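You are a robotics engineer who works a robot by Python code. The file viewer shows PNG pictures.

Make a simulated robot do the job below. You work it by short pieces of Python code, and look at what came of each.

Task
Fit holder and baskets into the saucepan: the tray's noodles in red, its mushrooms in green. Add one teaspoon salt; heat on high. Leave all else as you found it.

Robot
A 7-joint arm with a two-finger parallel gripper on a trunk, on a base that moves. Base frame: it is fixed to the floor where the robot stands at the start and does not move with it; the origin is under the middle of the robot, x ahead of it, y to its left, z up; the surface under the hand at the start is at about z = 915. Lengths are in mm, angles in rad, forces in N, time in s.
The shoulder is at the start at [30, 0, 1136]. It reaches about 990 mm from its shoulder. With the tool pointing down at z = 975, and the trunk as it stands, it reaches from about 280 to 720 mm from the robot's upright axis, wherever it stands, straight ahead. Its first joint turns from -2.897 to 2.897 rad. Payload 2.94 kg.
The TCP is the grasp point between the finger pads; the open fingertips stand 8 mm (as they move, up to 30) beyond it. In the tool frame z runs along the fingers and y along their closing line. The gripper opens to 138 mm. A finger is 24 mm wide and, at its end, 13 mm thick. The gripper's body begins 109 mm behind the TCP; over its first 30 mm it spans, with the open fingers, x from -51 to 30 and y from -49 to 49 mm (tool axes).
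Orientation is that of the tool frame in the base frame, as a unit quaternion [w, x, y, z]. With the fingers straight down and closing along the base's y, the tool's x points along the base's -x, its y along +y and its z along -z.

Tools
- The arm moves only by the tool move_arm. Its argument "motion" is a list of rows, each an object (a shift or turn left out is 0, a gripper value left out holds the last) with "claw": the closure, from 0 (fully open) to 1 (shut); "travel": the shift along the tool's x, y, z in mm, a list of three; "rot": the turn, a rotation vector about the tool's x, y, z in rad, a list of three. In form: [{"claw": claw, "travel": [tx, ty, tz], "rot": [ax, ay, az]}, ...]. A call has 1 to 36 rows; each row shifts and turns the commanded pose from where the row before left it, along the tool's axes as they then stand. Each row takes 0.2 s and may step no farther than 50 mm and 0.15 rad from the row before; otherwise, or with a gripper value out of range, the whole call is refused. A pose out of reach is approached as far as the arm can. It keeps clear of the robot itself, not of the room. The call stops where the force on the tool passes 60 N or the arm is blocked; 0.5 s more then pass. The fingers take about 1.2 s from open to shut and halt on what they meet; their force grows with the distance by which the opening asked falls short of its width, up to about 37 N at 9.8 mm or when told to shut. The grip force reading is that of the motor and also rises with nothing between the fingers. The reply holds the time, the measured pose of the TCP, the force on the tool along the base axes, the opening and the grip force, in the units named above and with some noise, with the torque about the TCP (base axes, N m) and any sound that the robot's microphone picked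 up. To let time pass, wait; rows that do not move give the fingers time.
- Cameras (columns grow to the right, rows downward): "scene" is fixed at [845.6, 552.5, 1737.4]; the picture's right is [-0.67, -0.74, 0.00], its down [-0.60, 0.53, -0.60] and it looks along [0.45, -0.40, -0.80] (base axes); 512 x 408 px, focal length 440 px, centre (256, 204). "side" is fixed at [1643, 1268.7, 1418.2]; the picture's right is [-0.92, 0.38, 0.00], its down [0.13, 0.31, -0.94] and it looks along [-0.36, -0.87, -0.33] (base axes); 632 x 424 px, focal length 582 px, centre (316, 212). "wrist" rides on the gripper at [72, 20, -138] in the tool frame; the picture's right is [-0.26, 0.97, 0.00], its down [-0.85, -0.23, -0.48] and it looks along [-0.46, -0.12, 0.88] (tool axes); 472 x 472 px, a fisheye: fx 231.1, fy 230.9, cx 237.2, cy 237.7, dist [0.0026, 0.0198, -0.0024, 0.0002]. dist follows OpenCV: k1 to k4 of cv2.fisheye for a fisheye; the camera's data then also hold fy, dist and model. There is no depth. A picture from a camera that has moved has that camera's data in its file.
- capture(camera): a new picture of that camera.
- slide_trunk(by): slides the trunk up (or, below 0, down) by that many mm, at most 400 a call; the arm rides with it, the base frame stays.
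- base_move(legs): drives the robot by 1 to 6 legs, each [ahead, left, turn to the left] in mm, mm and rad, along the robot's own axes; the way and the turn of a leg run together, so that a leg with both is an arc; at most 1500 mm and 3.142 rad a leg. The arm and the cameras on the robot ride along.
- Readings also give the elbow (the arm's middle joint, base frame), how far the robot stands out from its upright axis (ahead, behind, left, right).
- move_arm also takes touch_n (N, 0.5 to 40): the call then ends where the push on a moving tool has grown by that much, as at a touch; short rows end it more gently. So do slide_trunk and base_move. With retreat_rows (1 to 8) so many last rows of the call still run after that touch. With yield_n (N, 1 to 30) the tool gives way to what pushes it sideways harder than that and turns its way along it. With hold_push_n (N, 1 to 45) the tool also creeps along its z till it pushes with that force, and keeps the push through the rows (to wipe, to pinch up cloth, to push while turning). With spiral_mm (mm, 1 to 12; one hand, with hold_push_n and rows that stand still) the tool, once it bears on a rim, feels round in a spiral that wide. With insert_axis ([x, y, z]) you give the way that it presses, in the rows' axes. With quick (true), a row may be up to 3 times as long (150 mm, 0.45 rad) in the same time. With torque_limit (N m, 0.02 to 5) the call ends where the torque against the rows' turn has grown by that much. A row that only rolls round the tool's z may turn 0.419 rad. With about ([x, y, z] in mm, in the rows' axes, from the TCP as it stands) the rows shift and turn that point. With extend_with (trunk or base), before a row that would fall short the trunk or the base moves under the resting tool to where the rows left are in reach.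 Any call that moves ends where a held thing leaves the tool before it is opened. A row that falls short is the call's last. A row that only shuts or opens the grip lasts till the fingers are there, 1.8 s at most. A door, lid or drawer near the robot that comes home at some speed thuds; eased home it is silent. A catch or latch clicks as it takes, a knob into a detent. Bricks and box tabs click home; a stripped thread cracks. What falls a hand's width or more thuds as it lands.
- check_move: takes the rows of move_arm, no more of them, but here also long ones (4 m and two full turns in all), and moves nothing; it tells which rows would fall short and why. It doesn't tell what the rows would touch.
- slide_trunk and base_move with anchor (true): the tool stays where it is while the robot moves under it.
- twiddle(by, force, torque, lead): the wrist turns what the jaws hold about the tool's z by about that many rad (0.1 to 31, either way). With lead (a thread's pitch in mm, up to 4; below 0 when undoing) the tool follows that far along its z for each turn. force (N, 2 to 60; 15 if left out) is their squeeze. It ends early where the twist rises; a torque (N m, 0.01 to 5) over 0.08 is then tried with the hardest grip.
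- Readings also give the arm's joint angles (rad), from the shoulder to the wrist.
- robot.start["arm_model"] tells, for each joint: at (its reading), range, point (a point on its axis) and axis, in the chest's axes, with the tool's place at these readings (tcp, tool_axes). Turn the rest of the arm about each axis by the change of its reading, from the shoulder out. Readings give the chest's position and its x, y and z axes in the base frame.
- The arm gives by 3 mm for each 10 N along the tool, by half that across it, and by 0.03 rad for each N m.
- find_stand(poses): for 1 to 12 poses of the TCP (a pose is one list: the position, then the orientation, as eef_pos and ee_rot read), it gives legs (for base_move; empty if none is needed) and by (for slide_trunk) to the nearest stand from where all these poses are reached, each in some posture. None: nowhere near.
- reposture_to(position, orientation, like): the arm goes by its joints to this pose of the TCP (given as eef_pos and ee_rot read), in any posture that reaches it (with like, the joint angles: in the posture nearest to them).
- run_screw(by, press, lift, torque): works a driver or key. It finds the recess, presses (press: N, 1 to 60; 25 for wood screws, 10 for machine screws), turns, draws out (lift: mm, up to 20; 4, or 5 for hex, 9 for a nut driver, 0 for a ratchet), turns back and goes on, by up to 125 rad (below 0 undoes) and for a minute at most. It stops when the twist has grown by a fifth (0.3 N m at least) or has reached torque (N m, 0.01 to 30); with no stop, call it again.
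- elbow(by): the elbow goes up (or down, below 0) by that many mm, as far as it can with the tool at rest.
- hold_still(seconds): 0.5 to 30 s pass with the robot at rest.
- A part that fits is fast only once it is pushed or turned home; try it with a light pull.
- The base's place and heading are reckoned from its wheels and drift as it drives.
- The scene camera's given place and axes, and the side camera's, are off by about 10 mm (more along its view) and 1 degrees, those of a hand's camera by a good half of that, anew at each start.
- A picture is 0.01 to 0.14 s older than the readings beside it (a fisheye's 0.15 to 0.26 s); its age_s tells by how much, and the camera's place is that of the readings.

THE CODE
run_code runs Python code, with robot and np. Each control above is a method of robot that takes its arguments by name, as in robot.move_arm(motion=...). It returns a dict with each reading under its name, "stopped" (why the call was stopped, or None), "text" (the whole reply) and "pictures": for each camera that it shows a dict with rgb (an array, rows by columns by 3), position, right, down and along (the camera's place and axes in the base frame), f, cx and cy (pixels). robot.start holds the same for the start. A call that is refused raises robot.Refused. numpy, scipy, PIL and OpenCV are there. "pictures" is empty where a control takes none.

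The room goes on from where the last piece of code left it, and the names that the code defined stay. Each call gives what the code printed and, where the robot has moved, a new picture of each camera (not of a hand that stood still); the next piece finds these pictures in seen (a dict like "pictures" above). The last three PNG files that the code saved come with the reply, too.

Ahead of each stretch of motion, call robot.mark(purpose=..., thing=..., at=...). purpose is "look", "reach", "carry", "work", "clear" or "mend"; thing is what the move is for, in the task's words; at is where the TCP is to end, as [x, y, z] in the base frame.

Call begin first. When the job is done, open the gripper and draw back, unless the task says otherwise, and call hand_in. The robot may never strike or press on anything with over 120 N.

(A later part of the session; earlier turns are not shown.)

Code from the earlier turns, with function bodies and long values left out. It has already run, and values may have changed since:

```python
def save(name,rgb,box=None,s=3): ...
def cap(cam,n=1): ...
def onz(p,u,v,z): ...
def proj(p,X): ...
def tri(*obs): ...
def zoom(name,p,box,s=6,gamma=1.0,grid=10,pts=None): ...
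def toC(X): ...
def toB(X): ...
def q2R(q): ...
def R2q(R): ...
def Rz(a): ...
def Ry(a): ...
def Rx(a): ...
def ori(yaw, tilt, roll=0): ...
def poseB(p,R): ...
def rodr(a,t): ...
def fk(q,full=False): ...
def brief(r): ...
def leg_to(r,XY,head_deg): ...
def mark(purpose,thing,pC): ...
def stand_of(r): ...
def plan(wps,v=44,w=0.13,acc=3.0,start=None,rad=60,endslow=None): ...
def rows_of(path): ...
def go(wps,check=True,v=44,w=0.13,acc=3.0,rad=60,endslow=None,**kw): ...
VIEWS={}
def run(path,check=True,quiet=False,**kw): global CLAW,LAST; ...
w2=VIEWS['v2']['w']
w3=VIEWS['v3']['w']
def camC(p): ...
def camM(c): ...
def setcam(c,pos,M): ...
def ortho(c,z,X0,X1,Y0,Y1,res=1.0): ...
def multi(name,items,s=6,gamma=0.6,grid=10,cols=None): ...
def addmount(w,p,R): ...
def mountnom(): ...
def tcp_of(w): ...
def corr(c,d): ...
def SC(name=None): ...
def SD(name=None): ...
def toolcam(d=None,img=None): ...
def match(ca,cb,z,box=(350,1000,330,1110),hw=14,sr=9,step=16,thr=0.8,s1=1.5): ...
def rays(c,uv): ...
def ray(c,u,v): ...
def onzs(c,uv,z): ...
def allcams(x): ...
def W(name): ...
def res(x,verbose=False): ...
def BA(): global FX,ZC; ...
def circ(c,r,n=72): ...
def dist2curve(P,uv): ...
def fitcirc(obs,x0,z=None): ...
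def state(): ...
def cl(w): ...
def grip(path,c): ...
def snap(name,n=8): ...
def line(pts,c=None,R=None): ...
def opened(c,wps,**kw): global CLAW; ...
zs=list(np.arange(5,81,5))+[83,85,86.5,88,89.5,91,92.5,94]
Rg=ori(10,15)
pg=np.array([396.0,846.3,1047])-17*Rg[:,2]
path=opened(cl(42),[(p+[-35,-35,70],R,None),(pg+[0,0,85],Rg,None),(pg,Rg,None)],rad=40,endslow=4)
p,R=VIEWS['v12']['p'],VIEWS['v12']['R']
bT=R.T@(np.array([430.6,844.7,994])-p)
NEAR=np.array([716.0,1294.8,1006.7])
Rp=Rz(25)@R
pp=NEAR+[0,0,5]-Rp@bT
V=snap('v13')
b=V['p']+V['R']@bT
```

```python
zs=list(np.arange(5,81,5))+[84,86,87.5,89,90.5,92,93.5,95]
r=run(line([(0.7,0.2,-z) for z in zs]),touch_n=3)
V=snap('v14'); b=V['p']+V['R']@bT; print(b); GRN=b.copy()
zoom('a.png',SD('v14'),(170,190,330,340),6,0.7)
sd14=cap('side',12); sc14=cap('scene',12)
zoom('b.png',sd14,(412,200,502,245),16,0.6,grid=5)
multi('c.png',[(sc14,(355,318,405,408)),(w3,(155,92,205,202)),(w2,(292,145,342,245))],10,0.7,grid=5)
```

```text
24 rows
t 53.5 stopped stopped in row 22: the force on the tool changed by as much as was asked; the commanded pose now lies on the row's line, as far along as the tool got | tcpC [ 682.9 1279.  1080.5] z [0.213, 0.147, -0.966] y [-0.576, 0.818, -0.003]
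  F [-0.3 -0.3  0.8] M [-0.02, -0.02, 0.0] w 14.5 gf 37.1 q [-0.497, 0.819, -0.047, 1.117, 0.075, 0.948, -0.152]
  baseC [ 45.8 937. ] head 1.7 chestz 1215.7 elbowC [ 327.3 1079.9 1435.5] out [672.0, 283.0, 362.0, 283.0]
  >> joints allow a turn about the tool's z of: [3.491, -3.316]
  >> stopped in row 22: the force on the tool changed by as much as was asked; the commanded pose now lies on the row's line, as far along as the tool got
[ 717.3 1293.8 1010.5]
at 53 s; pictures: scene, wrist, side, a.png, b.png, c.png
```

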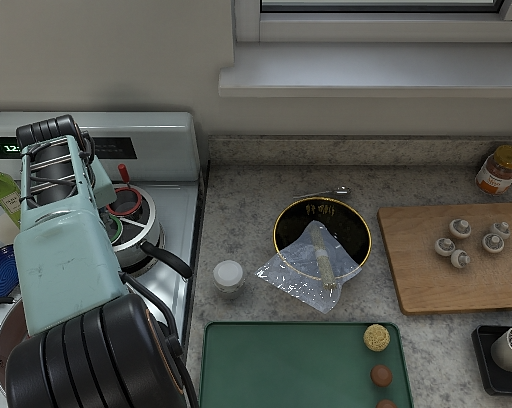

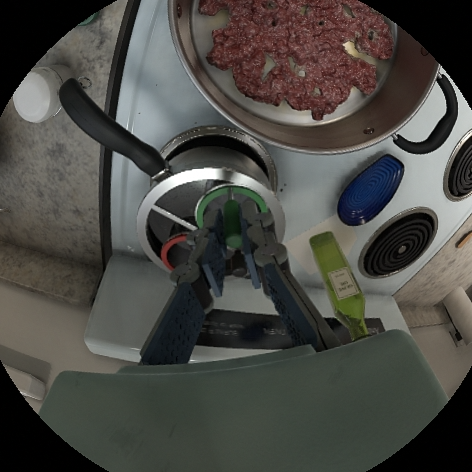

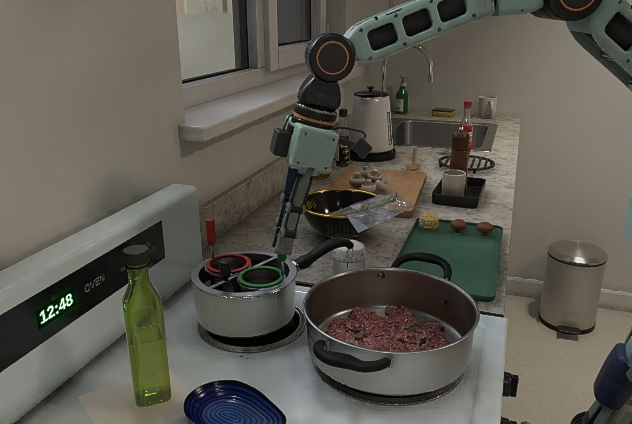

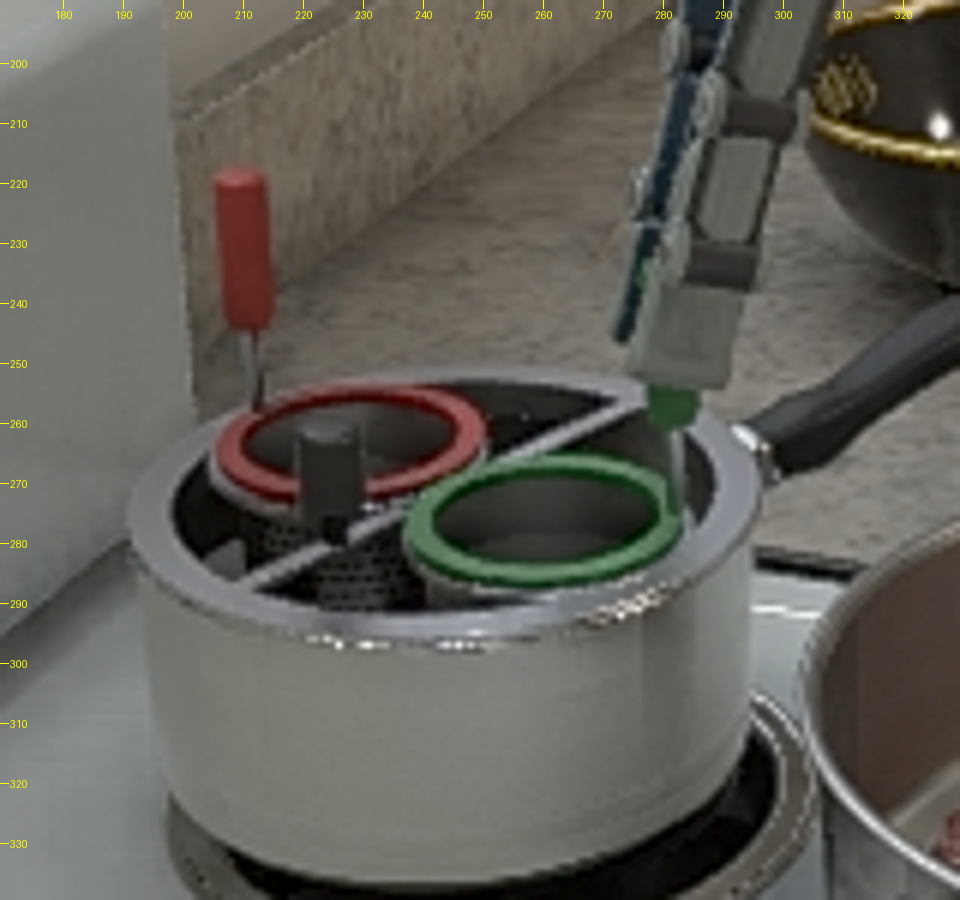

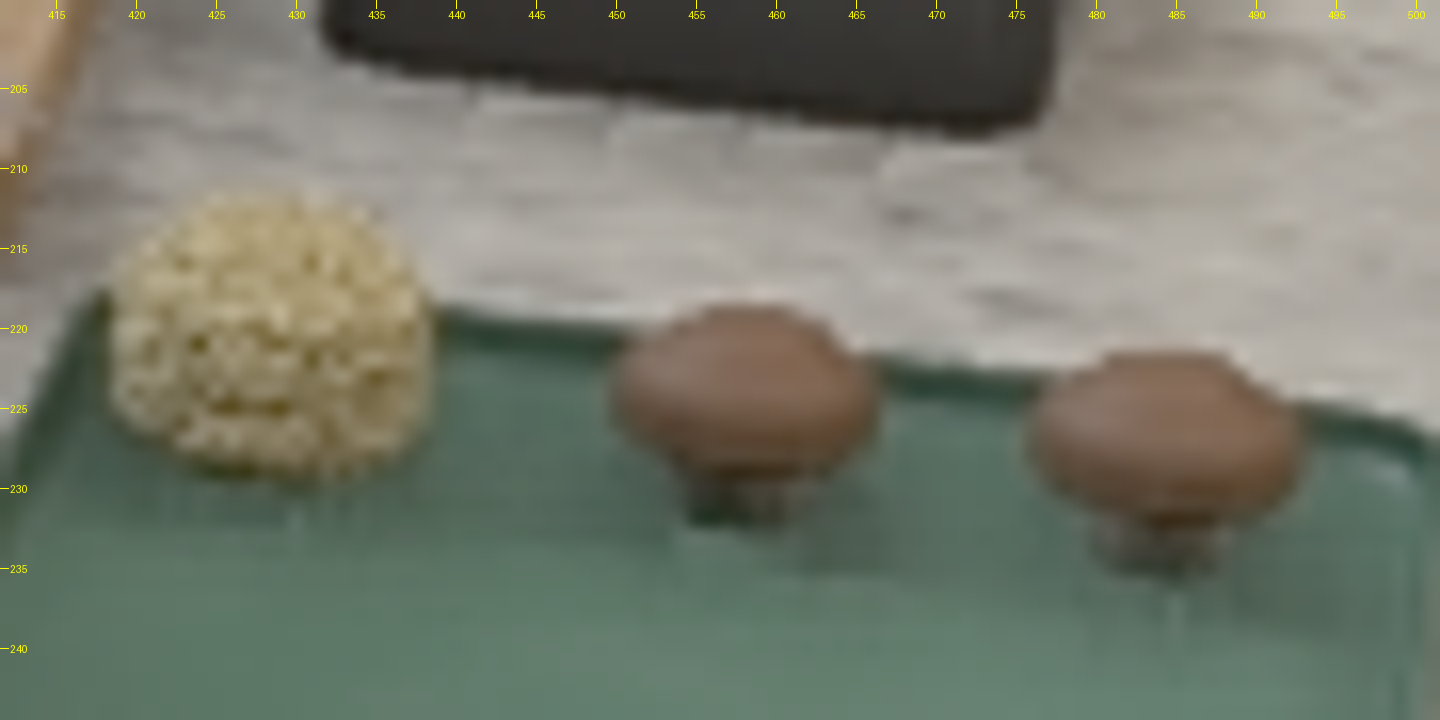

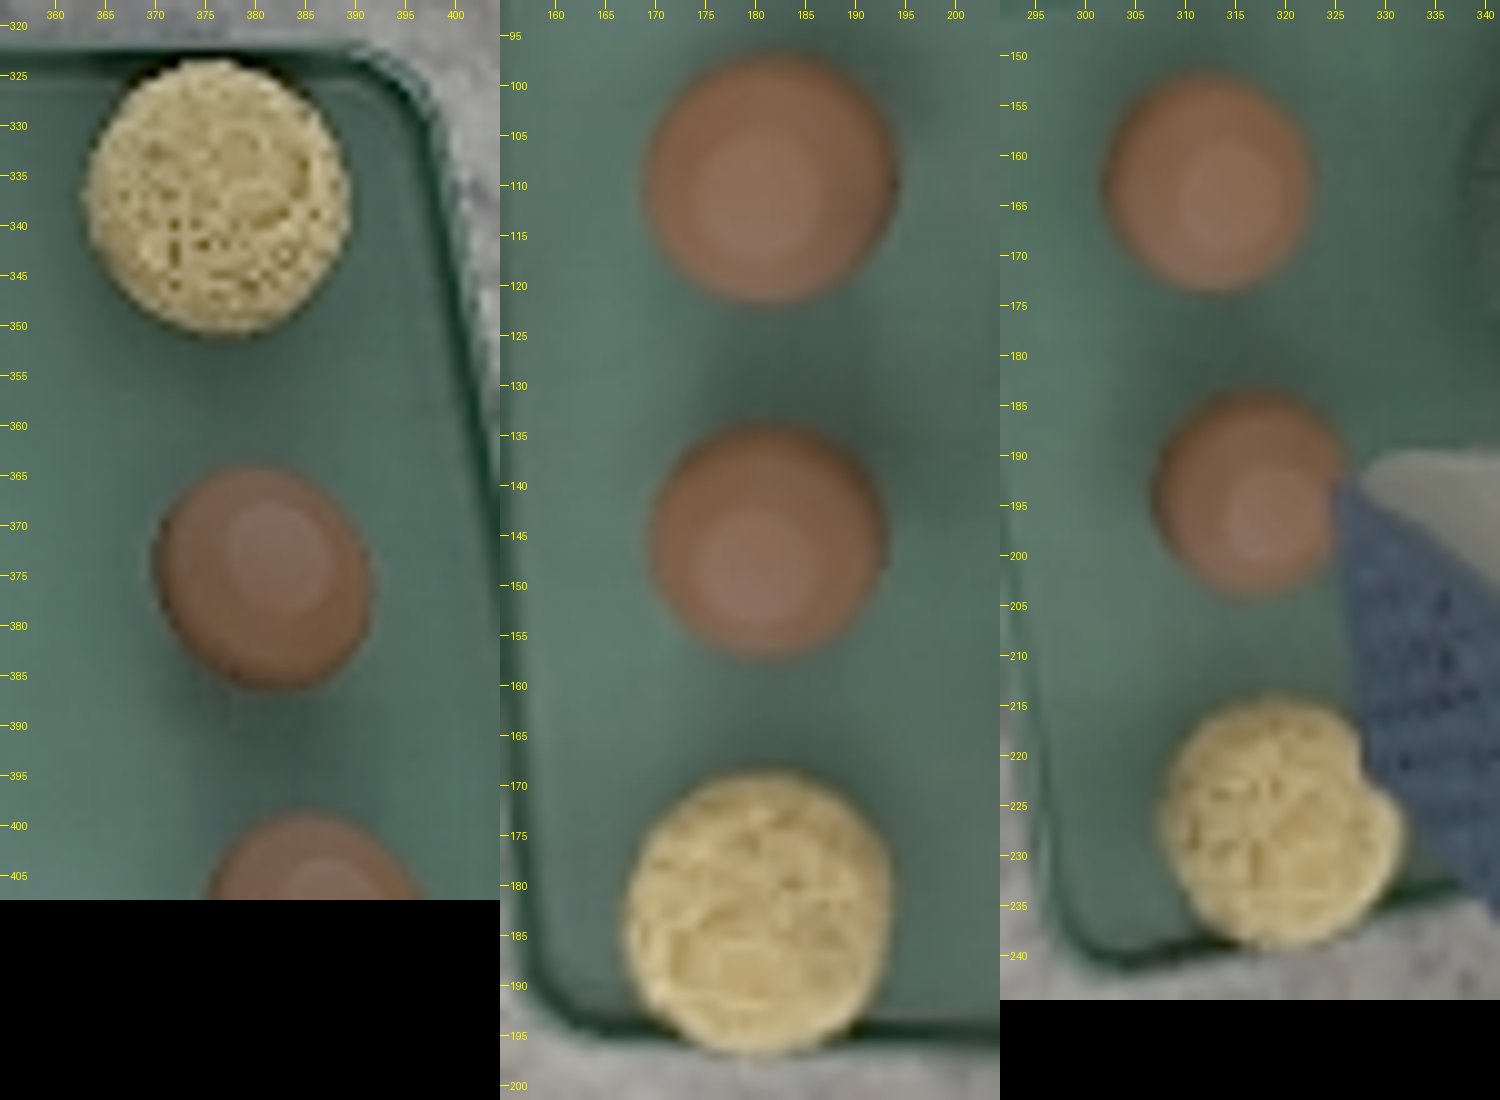

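```python
NOO,e=tri((SC(),376.2,337.2),(W('v3'),180.2,182.7),(W('v2'),319.6,226.6),(SD(),428.3,220.7),(W('v9'),199.7,175.7)); print(NOO,e)
M1,e=tri((SC(),380.7,375.3),(W('v3'),181.2,145.4),(W('v2'),316.6,193.6),(SD(),457.8,224.2),(W('v12'),173.8,221.6)); print(M1,e)
M2,e=tri((W('v3'),181.5,109.3),(W('v2'),312.1,162.6),(SD(),484.3,227),(W('v12'),162.3,184.7)); print(M2,e)
for X,px in ((NOO,20.3),(M1,16.7),(M2,17.2)):
    print(px*((X-SD()['position'])@SD()['along'])/582.5)
print('m top',tri((SC(),382.5,373.2),(W('v3'),180.2,148.2),(SD(),458.2,220))[0])
print('red top',tri((SC('v14'),121.5,166.5),(SD(),209.4,219),(W('v13'),181.5,262)))
```

```text
[537.8 763.4 936.6] [0.7, 0.7, 0.4, 0.8, 1.2]
[469.5 764.3 937.1] [0.3, 0.3, 0.3, 0.4, 0.7]
[411.  763.5 937.2] [0.2, 0.4, 0.6, 0.6]
47.441246155974234
38.38904345064551
39.01874883649234
m top [469.9 764.2 947.4]
red top (array([ 824.7, 1261.9, 1078.9]), [1.3, 1.5, 1.5])
at 53 s; pictures: none, as the robot has not moved
```

```python
p,R=state()
Rg=ori(-20,28); pg=NOO-21*Rg[:,2]
mark('reach','noodles',pg)
path=opened(cl(42),[(p+[-12,-8,70],R,cl(50)),(pg-Rg[:,2]*150+[20,20,0],Rg,cl(62)),(pg-Rg[:,2]*50,Rg,None),(pg,Rg,None)],rad=45,endslow=4)
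run(grip(path,cl(40)))
V=snap('v15'); zoom('a.png',W('v15'),(140,120,340,300),6,0.8,grid=20,pts=proj(W('v15'),circ(NOO,23)))
```

```text
21 rows
t 59.2 stopped None | tcpC [529.3 768.  954. ] z [0.442, -0.159, -0.883] y [0.338, 0.941, 0.0]
  F [-0.3  0.   0.3] M [-0.01, -0.01, 0.01] w 42.8 gf 6.4 q [0.541, 0.518, 0.162, 2.285, 0.387, -0.157, -0.443]
  baseC [ 45.8 937. ] head 1.7 chestz 1216.2 elbowC [ 257.1  841.8 1511.5] out [513.0, 283.0, 283.0, 283.0]
  >> joints allow a turn about the tool's z of: [5.061, -5.061]
at 59 s; pictures: scene, wrist, side, a.png
```

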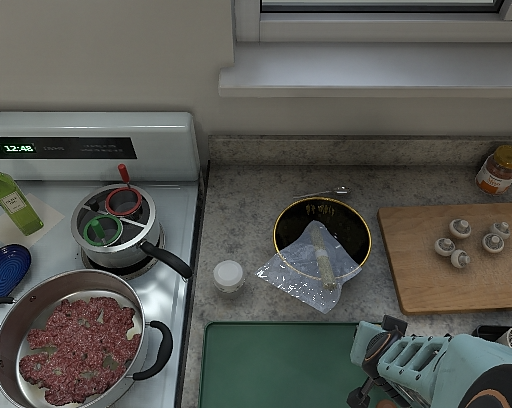

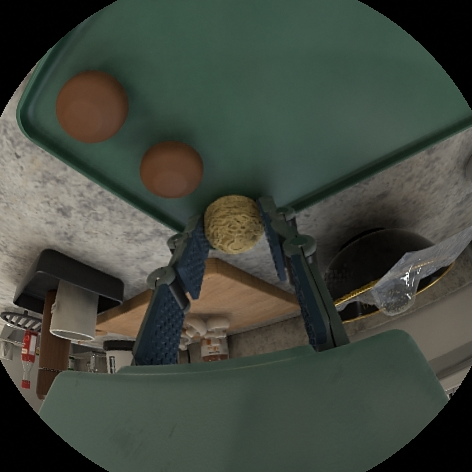

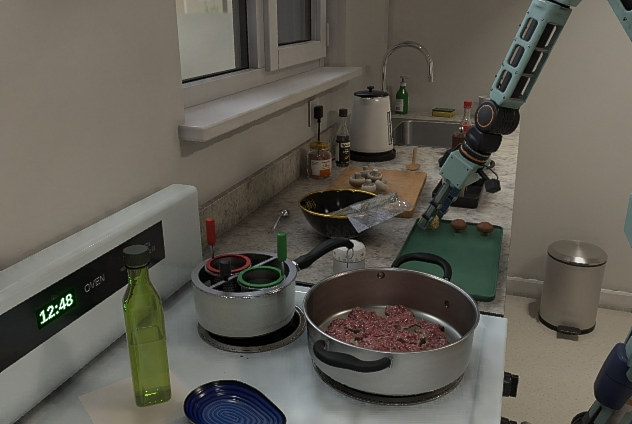

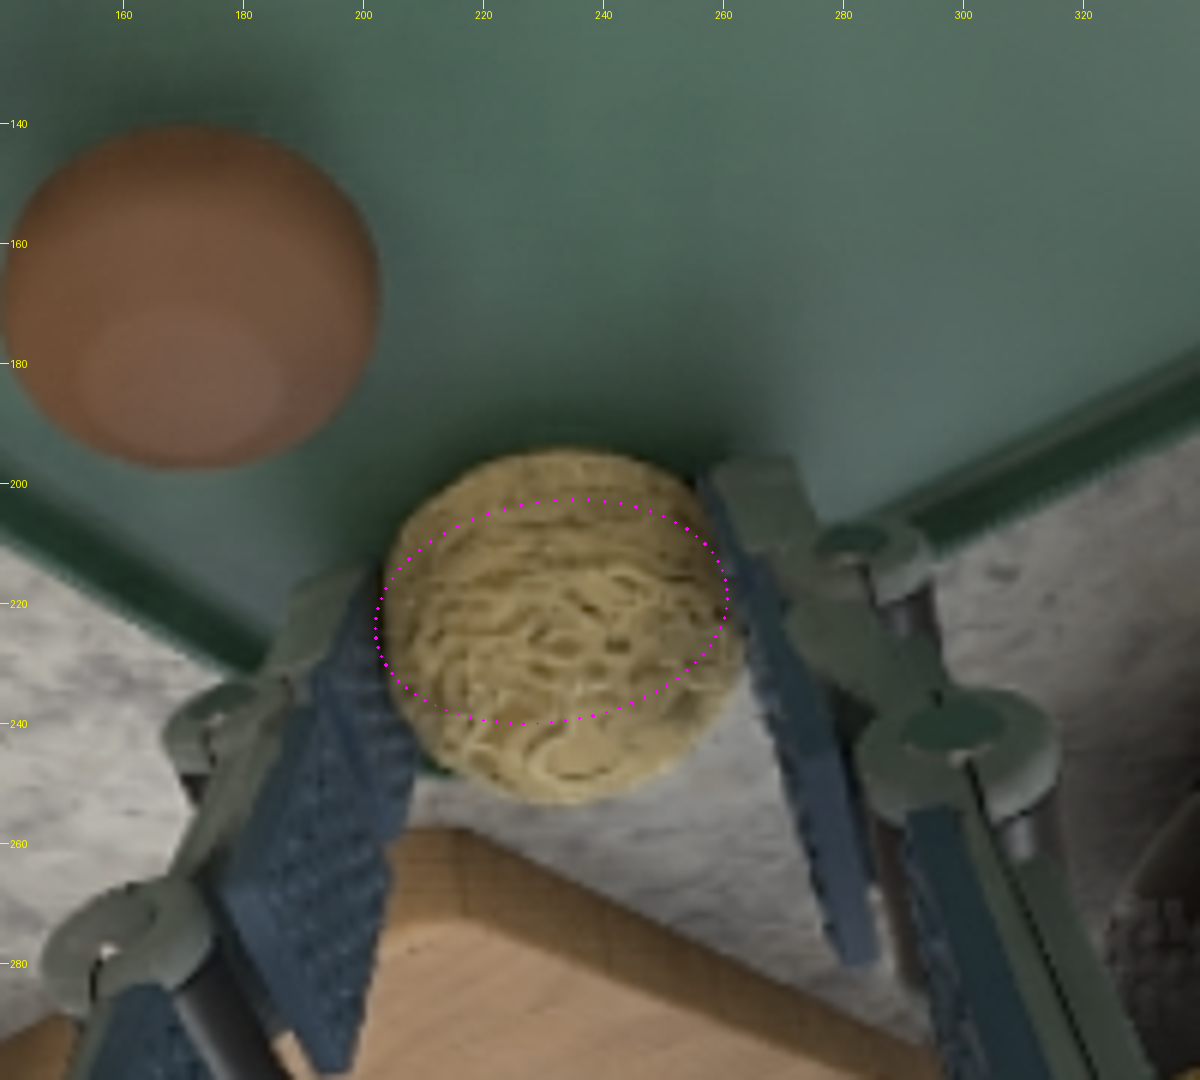

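```python
p,R=VIEWS['v15']['p'],VIEWS['v15']['R']
nT=R.T@(NOO-p); print(nT); nT[1]=0
RED=np.array([789.3,1267.8,1011])
Rp=ori(35,28); pp=RED+[0,0,18]-Rp@nT; print(pp)
mark('carry','noodles',pp)
go([(p+[-5,0,165],R,None),(pp+[-14,-3,85],Rp,None),(pp+[-3,0,20],Rp,None),(pp,Rp,None)],rad=50,endslow=5)
V=snap('v16'); b=V['p']+V['R']@nT; print(b)
zoom('a.png',W('v16'),(140,120,340,300),6,0.8,grid=20,pts=np.vstack([proj(W('v16'),circ(b,23)),proj(W('v16'),circ(RED,30))]))
zoom('b.png',SD('v16'),(170,190,330,310),8,0.7)
```

```text
[ 0.4 -0.9 20.6]
[ 781.7 1262.5 1047.4]
22 rows
t 64.1 stopped None | tcpC [ 781.3 1259.3 1047.5] z [0.38, 0.273, -0.884] y [-0.576, 0.817, 0.004]
  F [ 0.3 -0.4  0.3] M [0.03, -0.02, -0.03] w 42.8 gf 6.4 q [-0.339, 0.967, 0.052, 1.005, 0.101, 0.698, -0.288]
  baseC [ 45.8 937. ] head 1.7 chestz 1216.2 elbowC [ 373.  1052.6 1391.1] out [783.0, 283.0, 344.0, 283.0]
  >> joints allow a turn about the tool's z of: [3.665, -3.142]
[ 789.1 1265.8 1029.6]
at 64 s; pictures: scene, wrist, side, a.png, b.png
```

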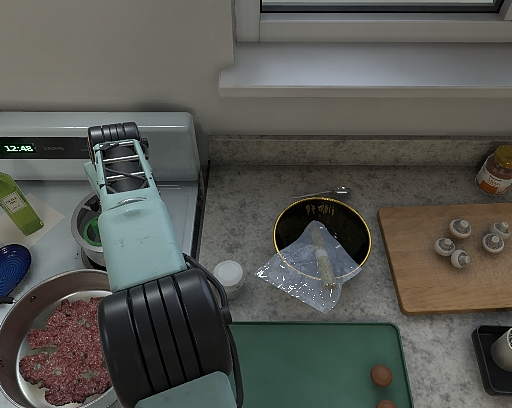

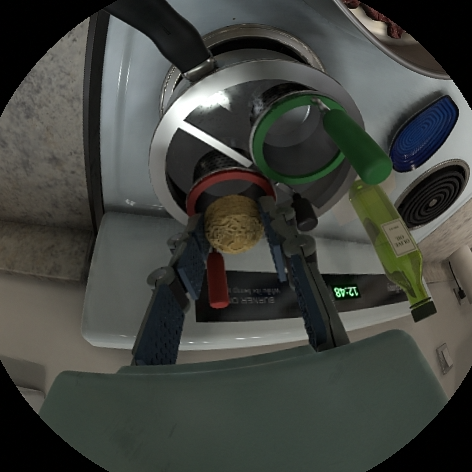

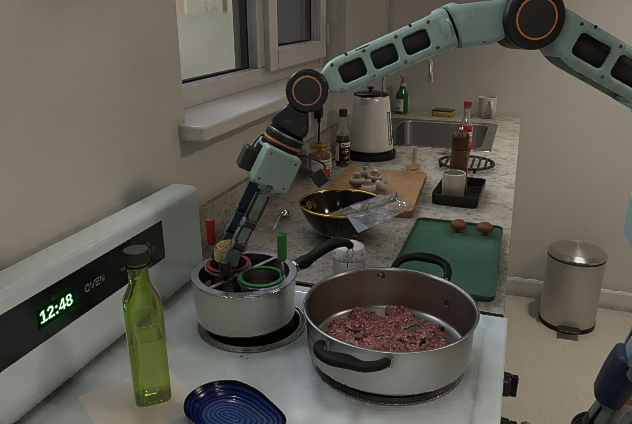

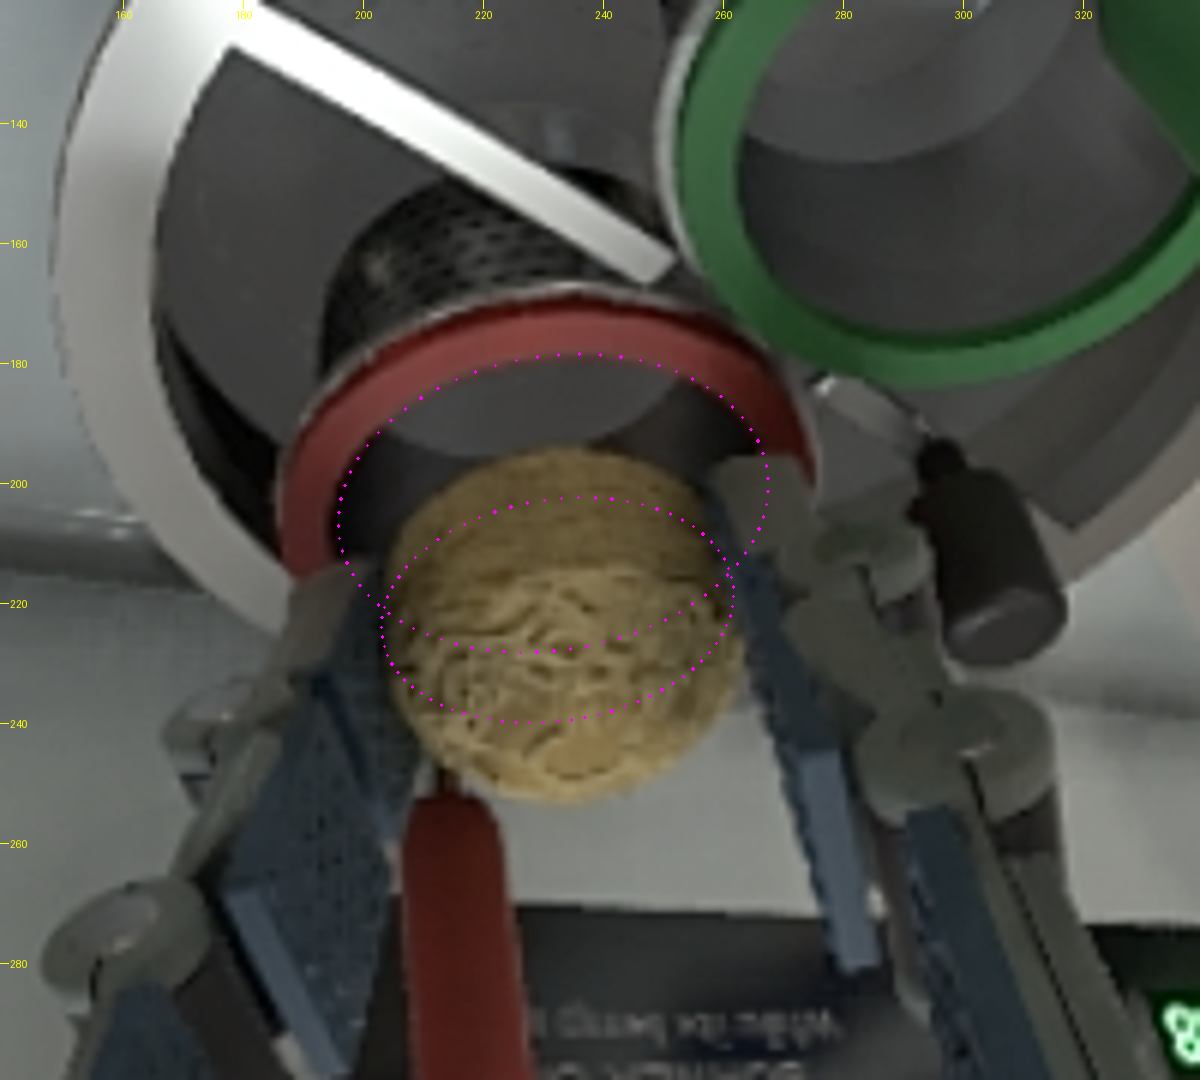

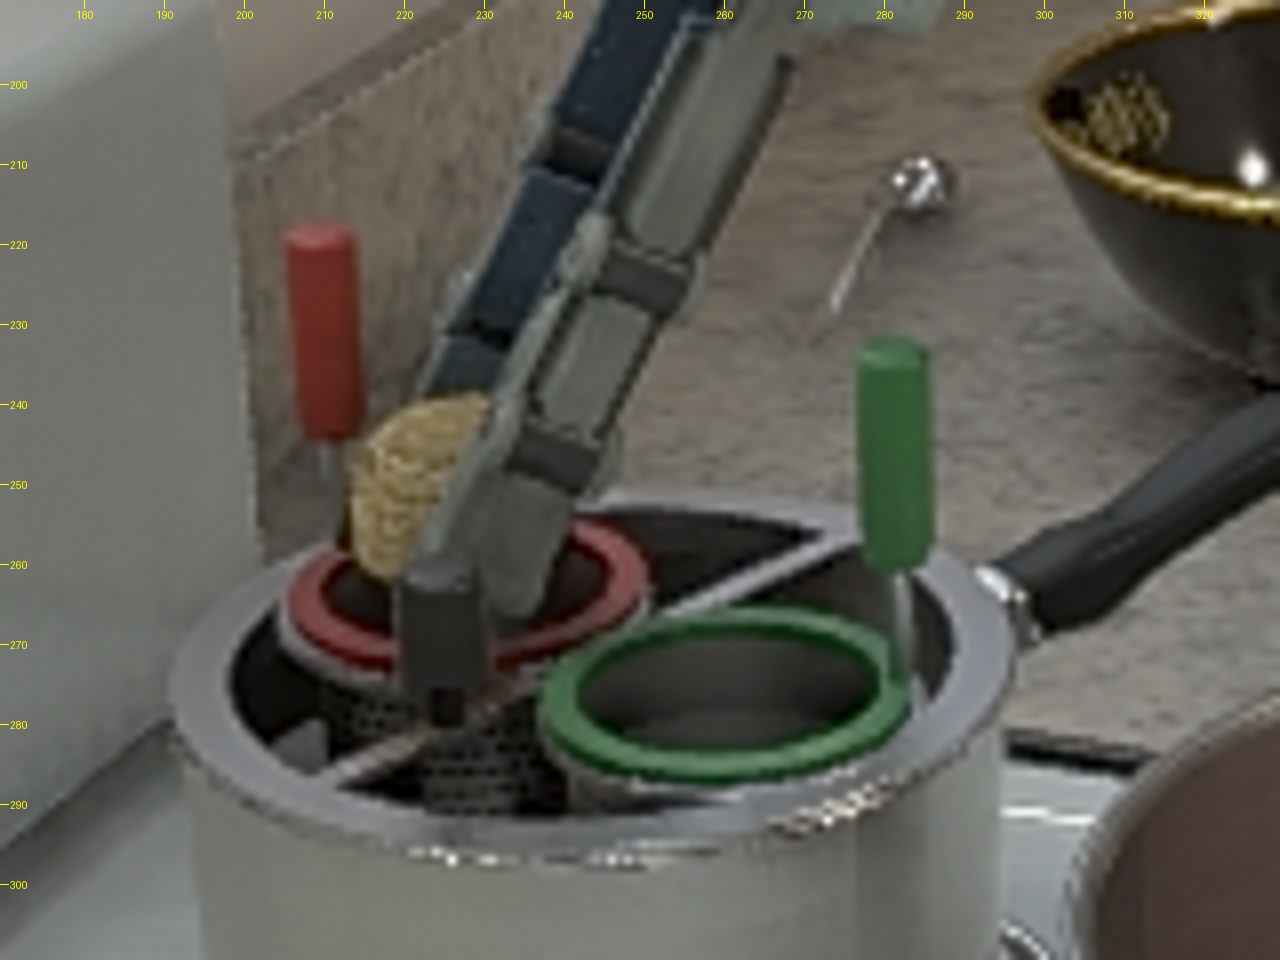

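```python
print('green',fitcirc([(W('v16'),[(262.5,148),(272,169),(295,177.5),(320,170.5)])],[718,1294,1011,30],1011))
p,R=state()
Rg=ori(-20,20); pg=M1-21*Rg[:,2]
mark('reach','mushrooms',pg)
path=opened(cl(54),[(p+[-18,-10,90],R,None),(pg-Rg[:,2]*165+[20,20,0],Rg,cl(54)),(pg-Rg[:,2]*50,Rg,None),(pg,Rg,None)],rad=45,endslow=4)
run(grip(path,cl(32)))
V=snap('v17'); zoom('a.png',W('v17'),(140,120,340,300),6,0.8,grid=20,pts=proj(W('v17'),circ(M1,19)))
zoom('b.png',SC('v17'),(60,155,180,270),8,0.7)
```

```text
green (array([ 716.8, 1294.8, 1011. ,   30.4]), 0.17)
23 rows
t 69.8 stopped None | tcpC [463.2 768.5 958.3] z [0.32, -0.117, -0.94] y [0.344, 0.939, -0.0]
  F [ 0.2  0.4 -0.2] M [0.01, -0.0, -0.02] w 37.5 gf 14.9 q [0.511, 0.414, 0.056, 2.375, 0.721, 0.009, -0.806]
  baseC [ 45.8 937. ] head 1.7 chestz 1215.6 elbowC [ 233.6  856.  1531.4] out [442.0, 283.0, 283.0, 283.0]
  >> joints allow a turn about the tool's z of: [5.934, -5.76]
at 70 s; pictures: scene, wrist, side, a.png, b.png
```

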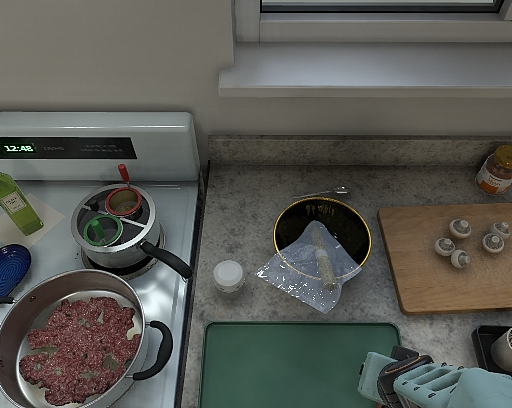

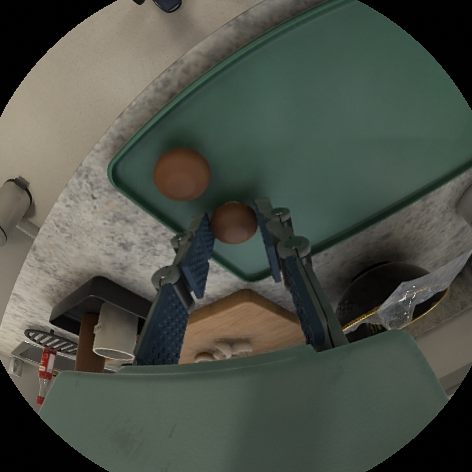

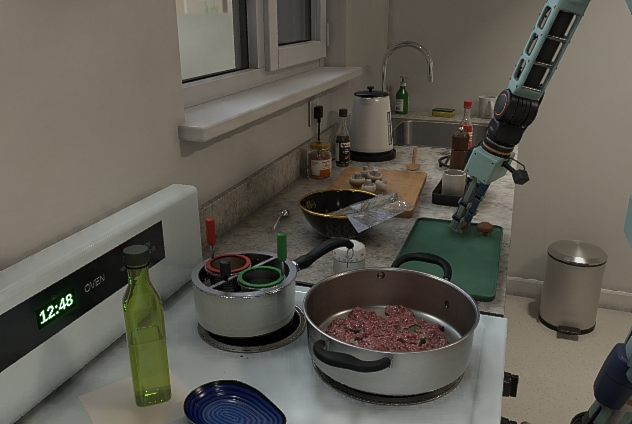

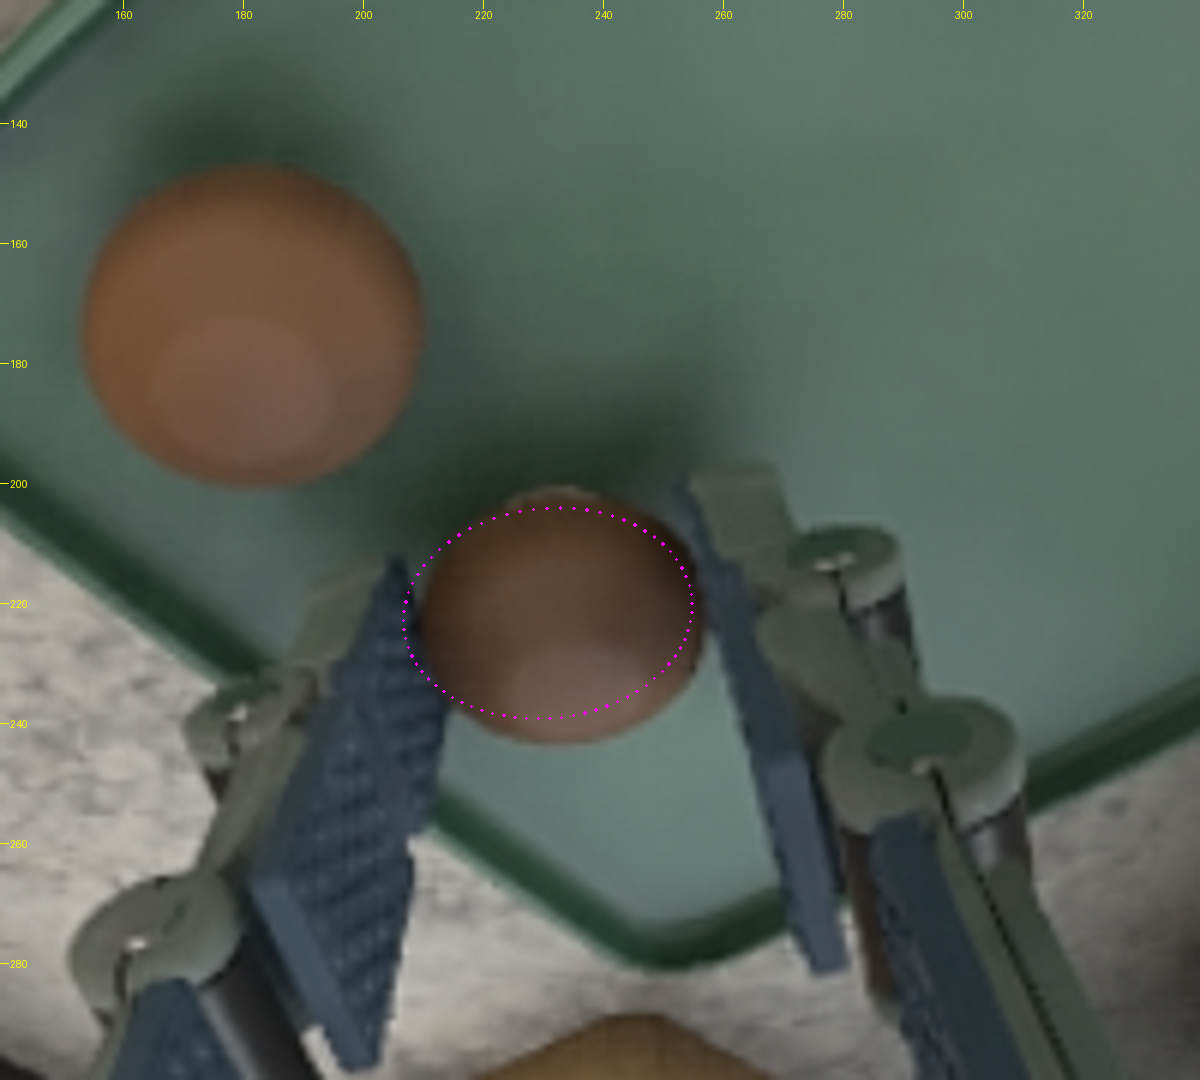

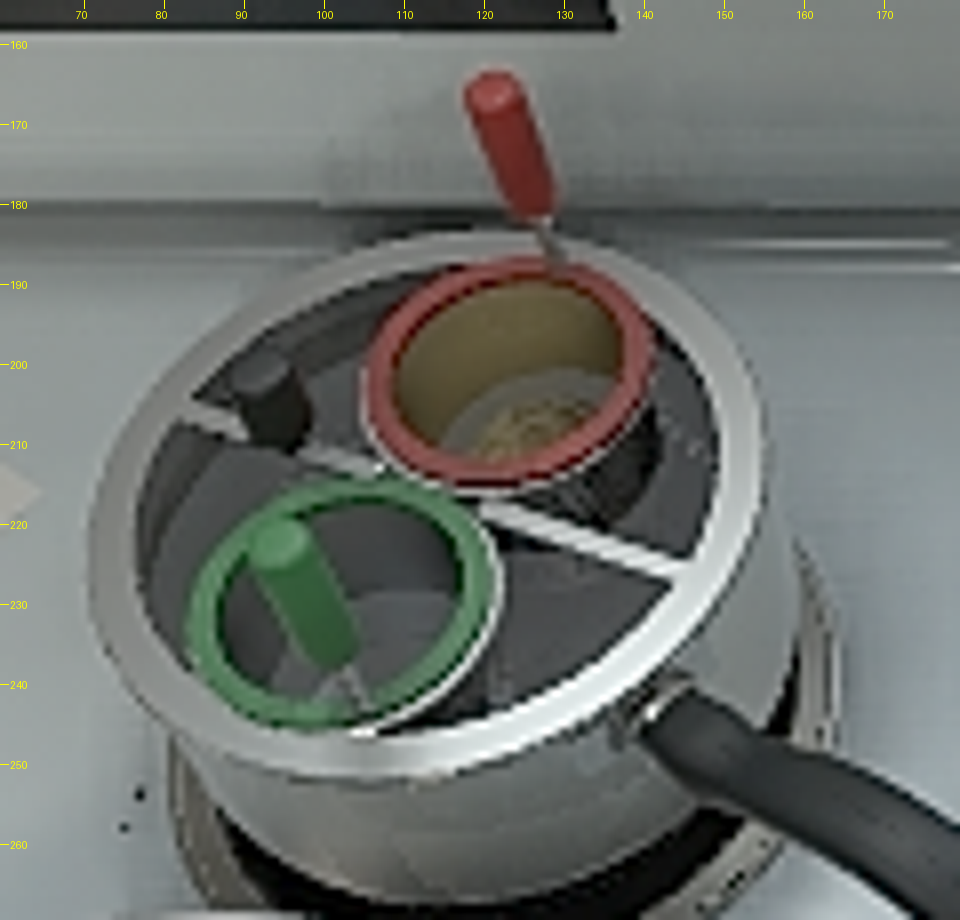

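```python
GH=tri((SC(),94.3,222.3),(SD(),281.3,233.6))[0]; print('green handle',GH)
p,R=VIEWS['v17']['p'],VIEWS['v17']['R']
mT=R.T@(M1-p); print(mT); mT[1]=0
GRN=np.array([717.0,1294.6,1011])
Rp=ori(22,20); pp=GRN+[0,0,16]-Rp@mT; print(pp)
mark('carry','mushrooms',pp)
go([(p+[0,0,175],R,None),(pp+[1,0,115],Rp,None),(pp+[1,0,50],Rp,None),(pp,Rp,None)],rad=50,endslow=5)
V=snap('v18'); b=V['p']+V['R']@mT; print(b)
zoom('a.png',W('v18'),(140,120,340,320),6,0.8,grid=20,pts=np.vstack([proj(W('v18'),circ(b,19)),proj(W('v18'),circ(GRN,30))]))
zoom('b.png',SD('v18'),(170,190,330,310),8,0.7)
```

```text
green handle [ 688.  1284.2 1080. ]
[ 0.  -1.6 22.5]
[ 709.9 1291.7 1048.2]
23 rows
t 74.9 stopped None | tcpC [ 708.5 1291.7 1047.1] z [0.319, 0.125, -0.939] y [-0.376, 0.927, -0.004]
  F [ 0.1 -0.   0.7] M [-0.04, -0.01, -0.03] w 37.5 gf 14.6 q [-0.581, 0.885, -0.152, 1.121, 0.089, 0.796, 0.098]
  baseC [ 45.8 937. ] head 1.7 chestz 1215.6 elbowC [ 326.  1102.4 1418.7] out [703.0, 283.0, 376.0, 283.0]
  >> joints allow a turn about the tool's z of: [3.316, -3.491]
[ 716.1 1293.8 1026.6]
at 75 s; pictures: scene, wrist, side, a.png, b.png
```

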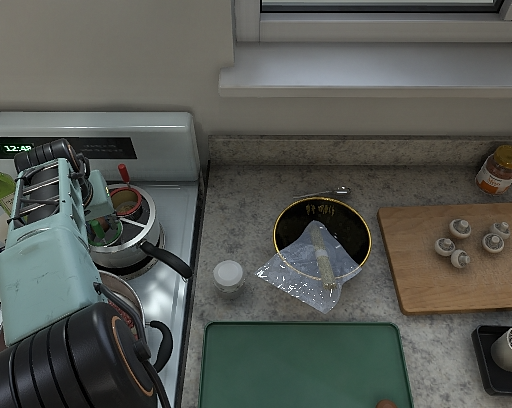

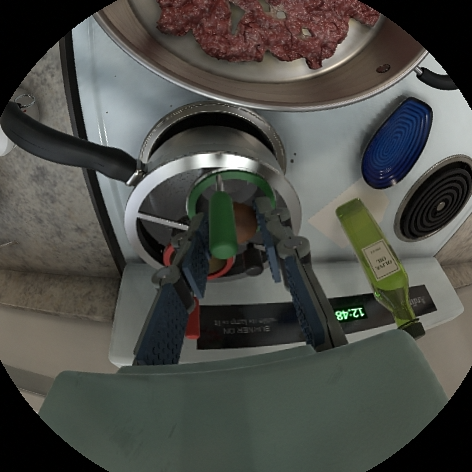

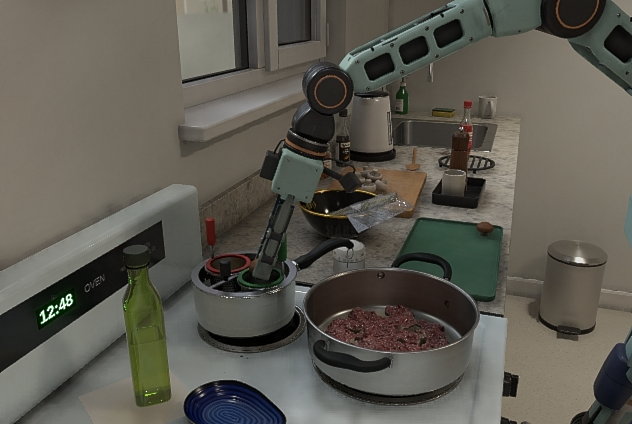

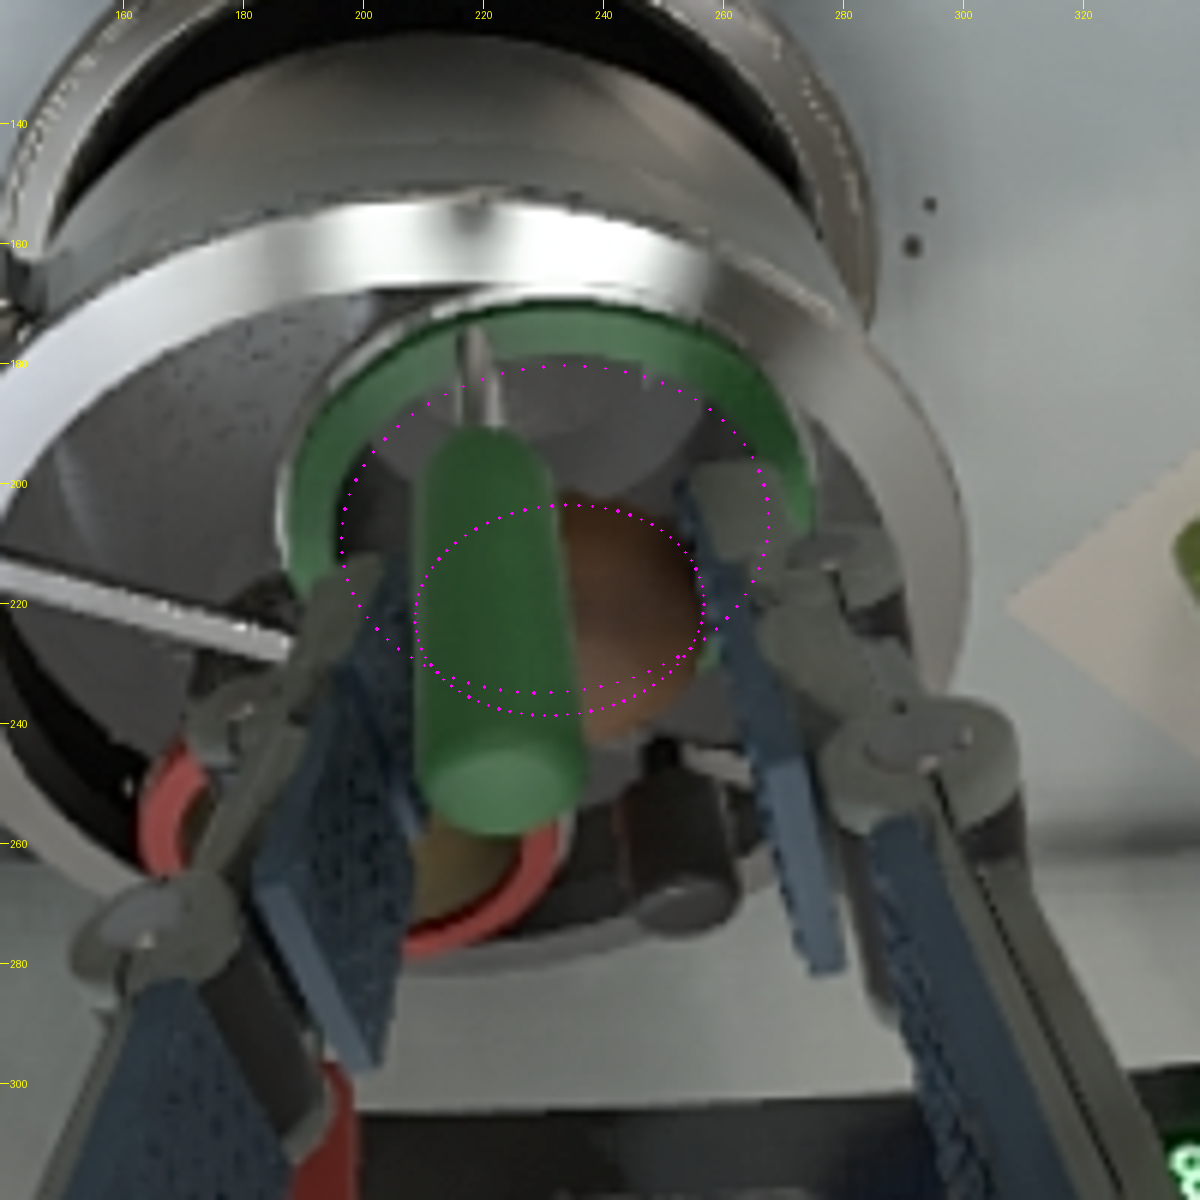

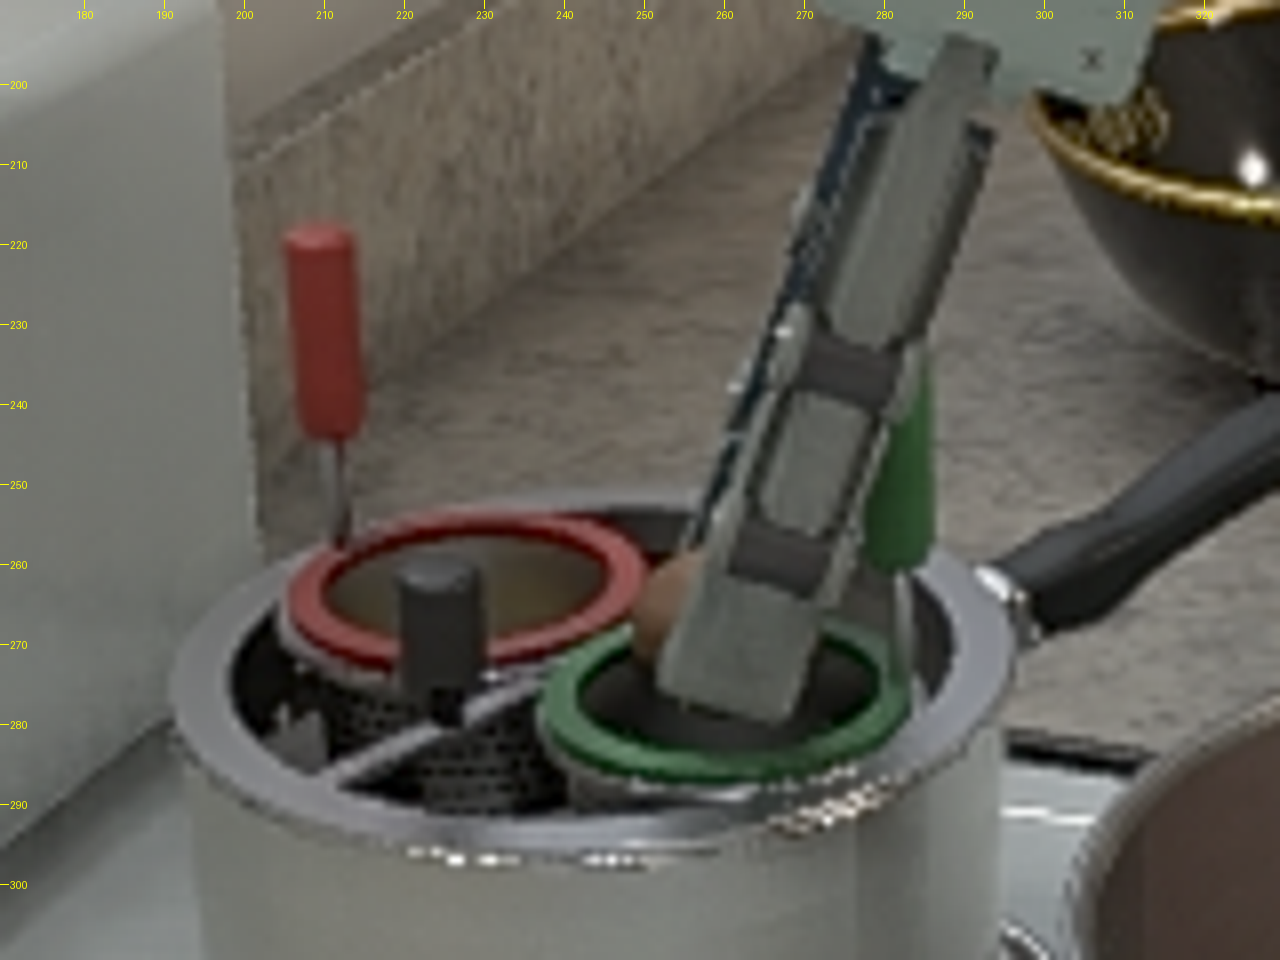

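```python
p,R=state()
Rg=ori(-20,18); pg=M2-21*Rg[:,2]
mark('reach','mushrooms',pg)
path=opened(cl(50),[(p+[0,0,55],R,None),(p+[0,0,115],R,None),(pg-Rg[:,2]*165+[30,20,0],Rg,cl(54)),(pg-Rg[:,2]*50,Rg,None),(pg,Rg,None)],rad=45,endslow=4)
run(grip(path,cl(33)))
V=snap('v19'); zoom('a.png',W('v19'),(140,120,340,300),6,0.8,grid=20,pts=proj(W('v19'),circ(M2,19)))
zoom('b.png',SC('v19'),(60,155,180,270),8,0.7)
```

```text
25 rows
t 81.2 stopped None | tcpC [404.3 768.1 953.3] z [0.288, -0.107, -0.951] y [0.343, 0.939, -0.002]
  F [-0.2  1.1  0.2] M [-0.0, -0.01, 0.02] w 37.5 gf 10.8 q [0.304, 0.372, -0.258, 2.508, 1.833, 0.145, -1.969]
  baseC [ 45.8 937. ] head 1.7 chestz 1216.0 elbowC [ 229.7  885.  1540.5] out [383.0, 283.0, 283.0, 283.0]
  >> joints allow a turn about the tool's z of: [5.934, -1.222]
at 81 s; pictures: scene, wrist, side, a.png, b.png
```

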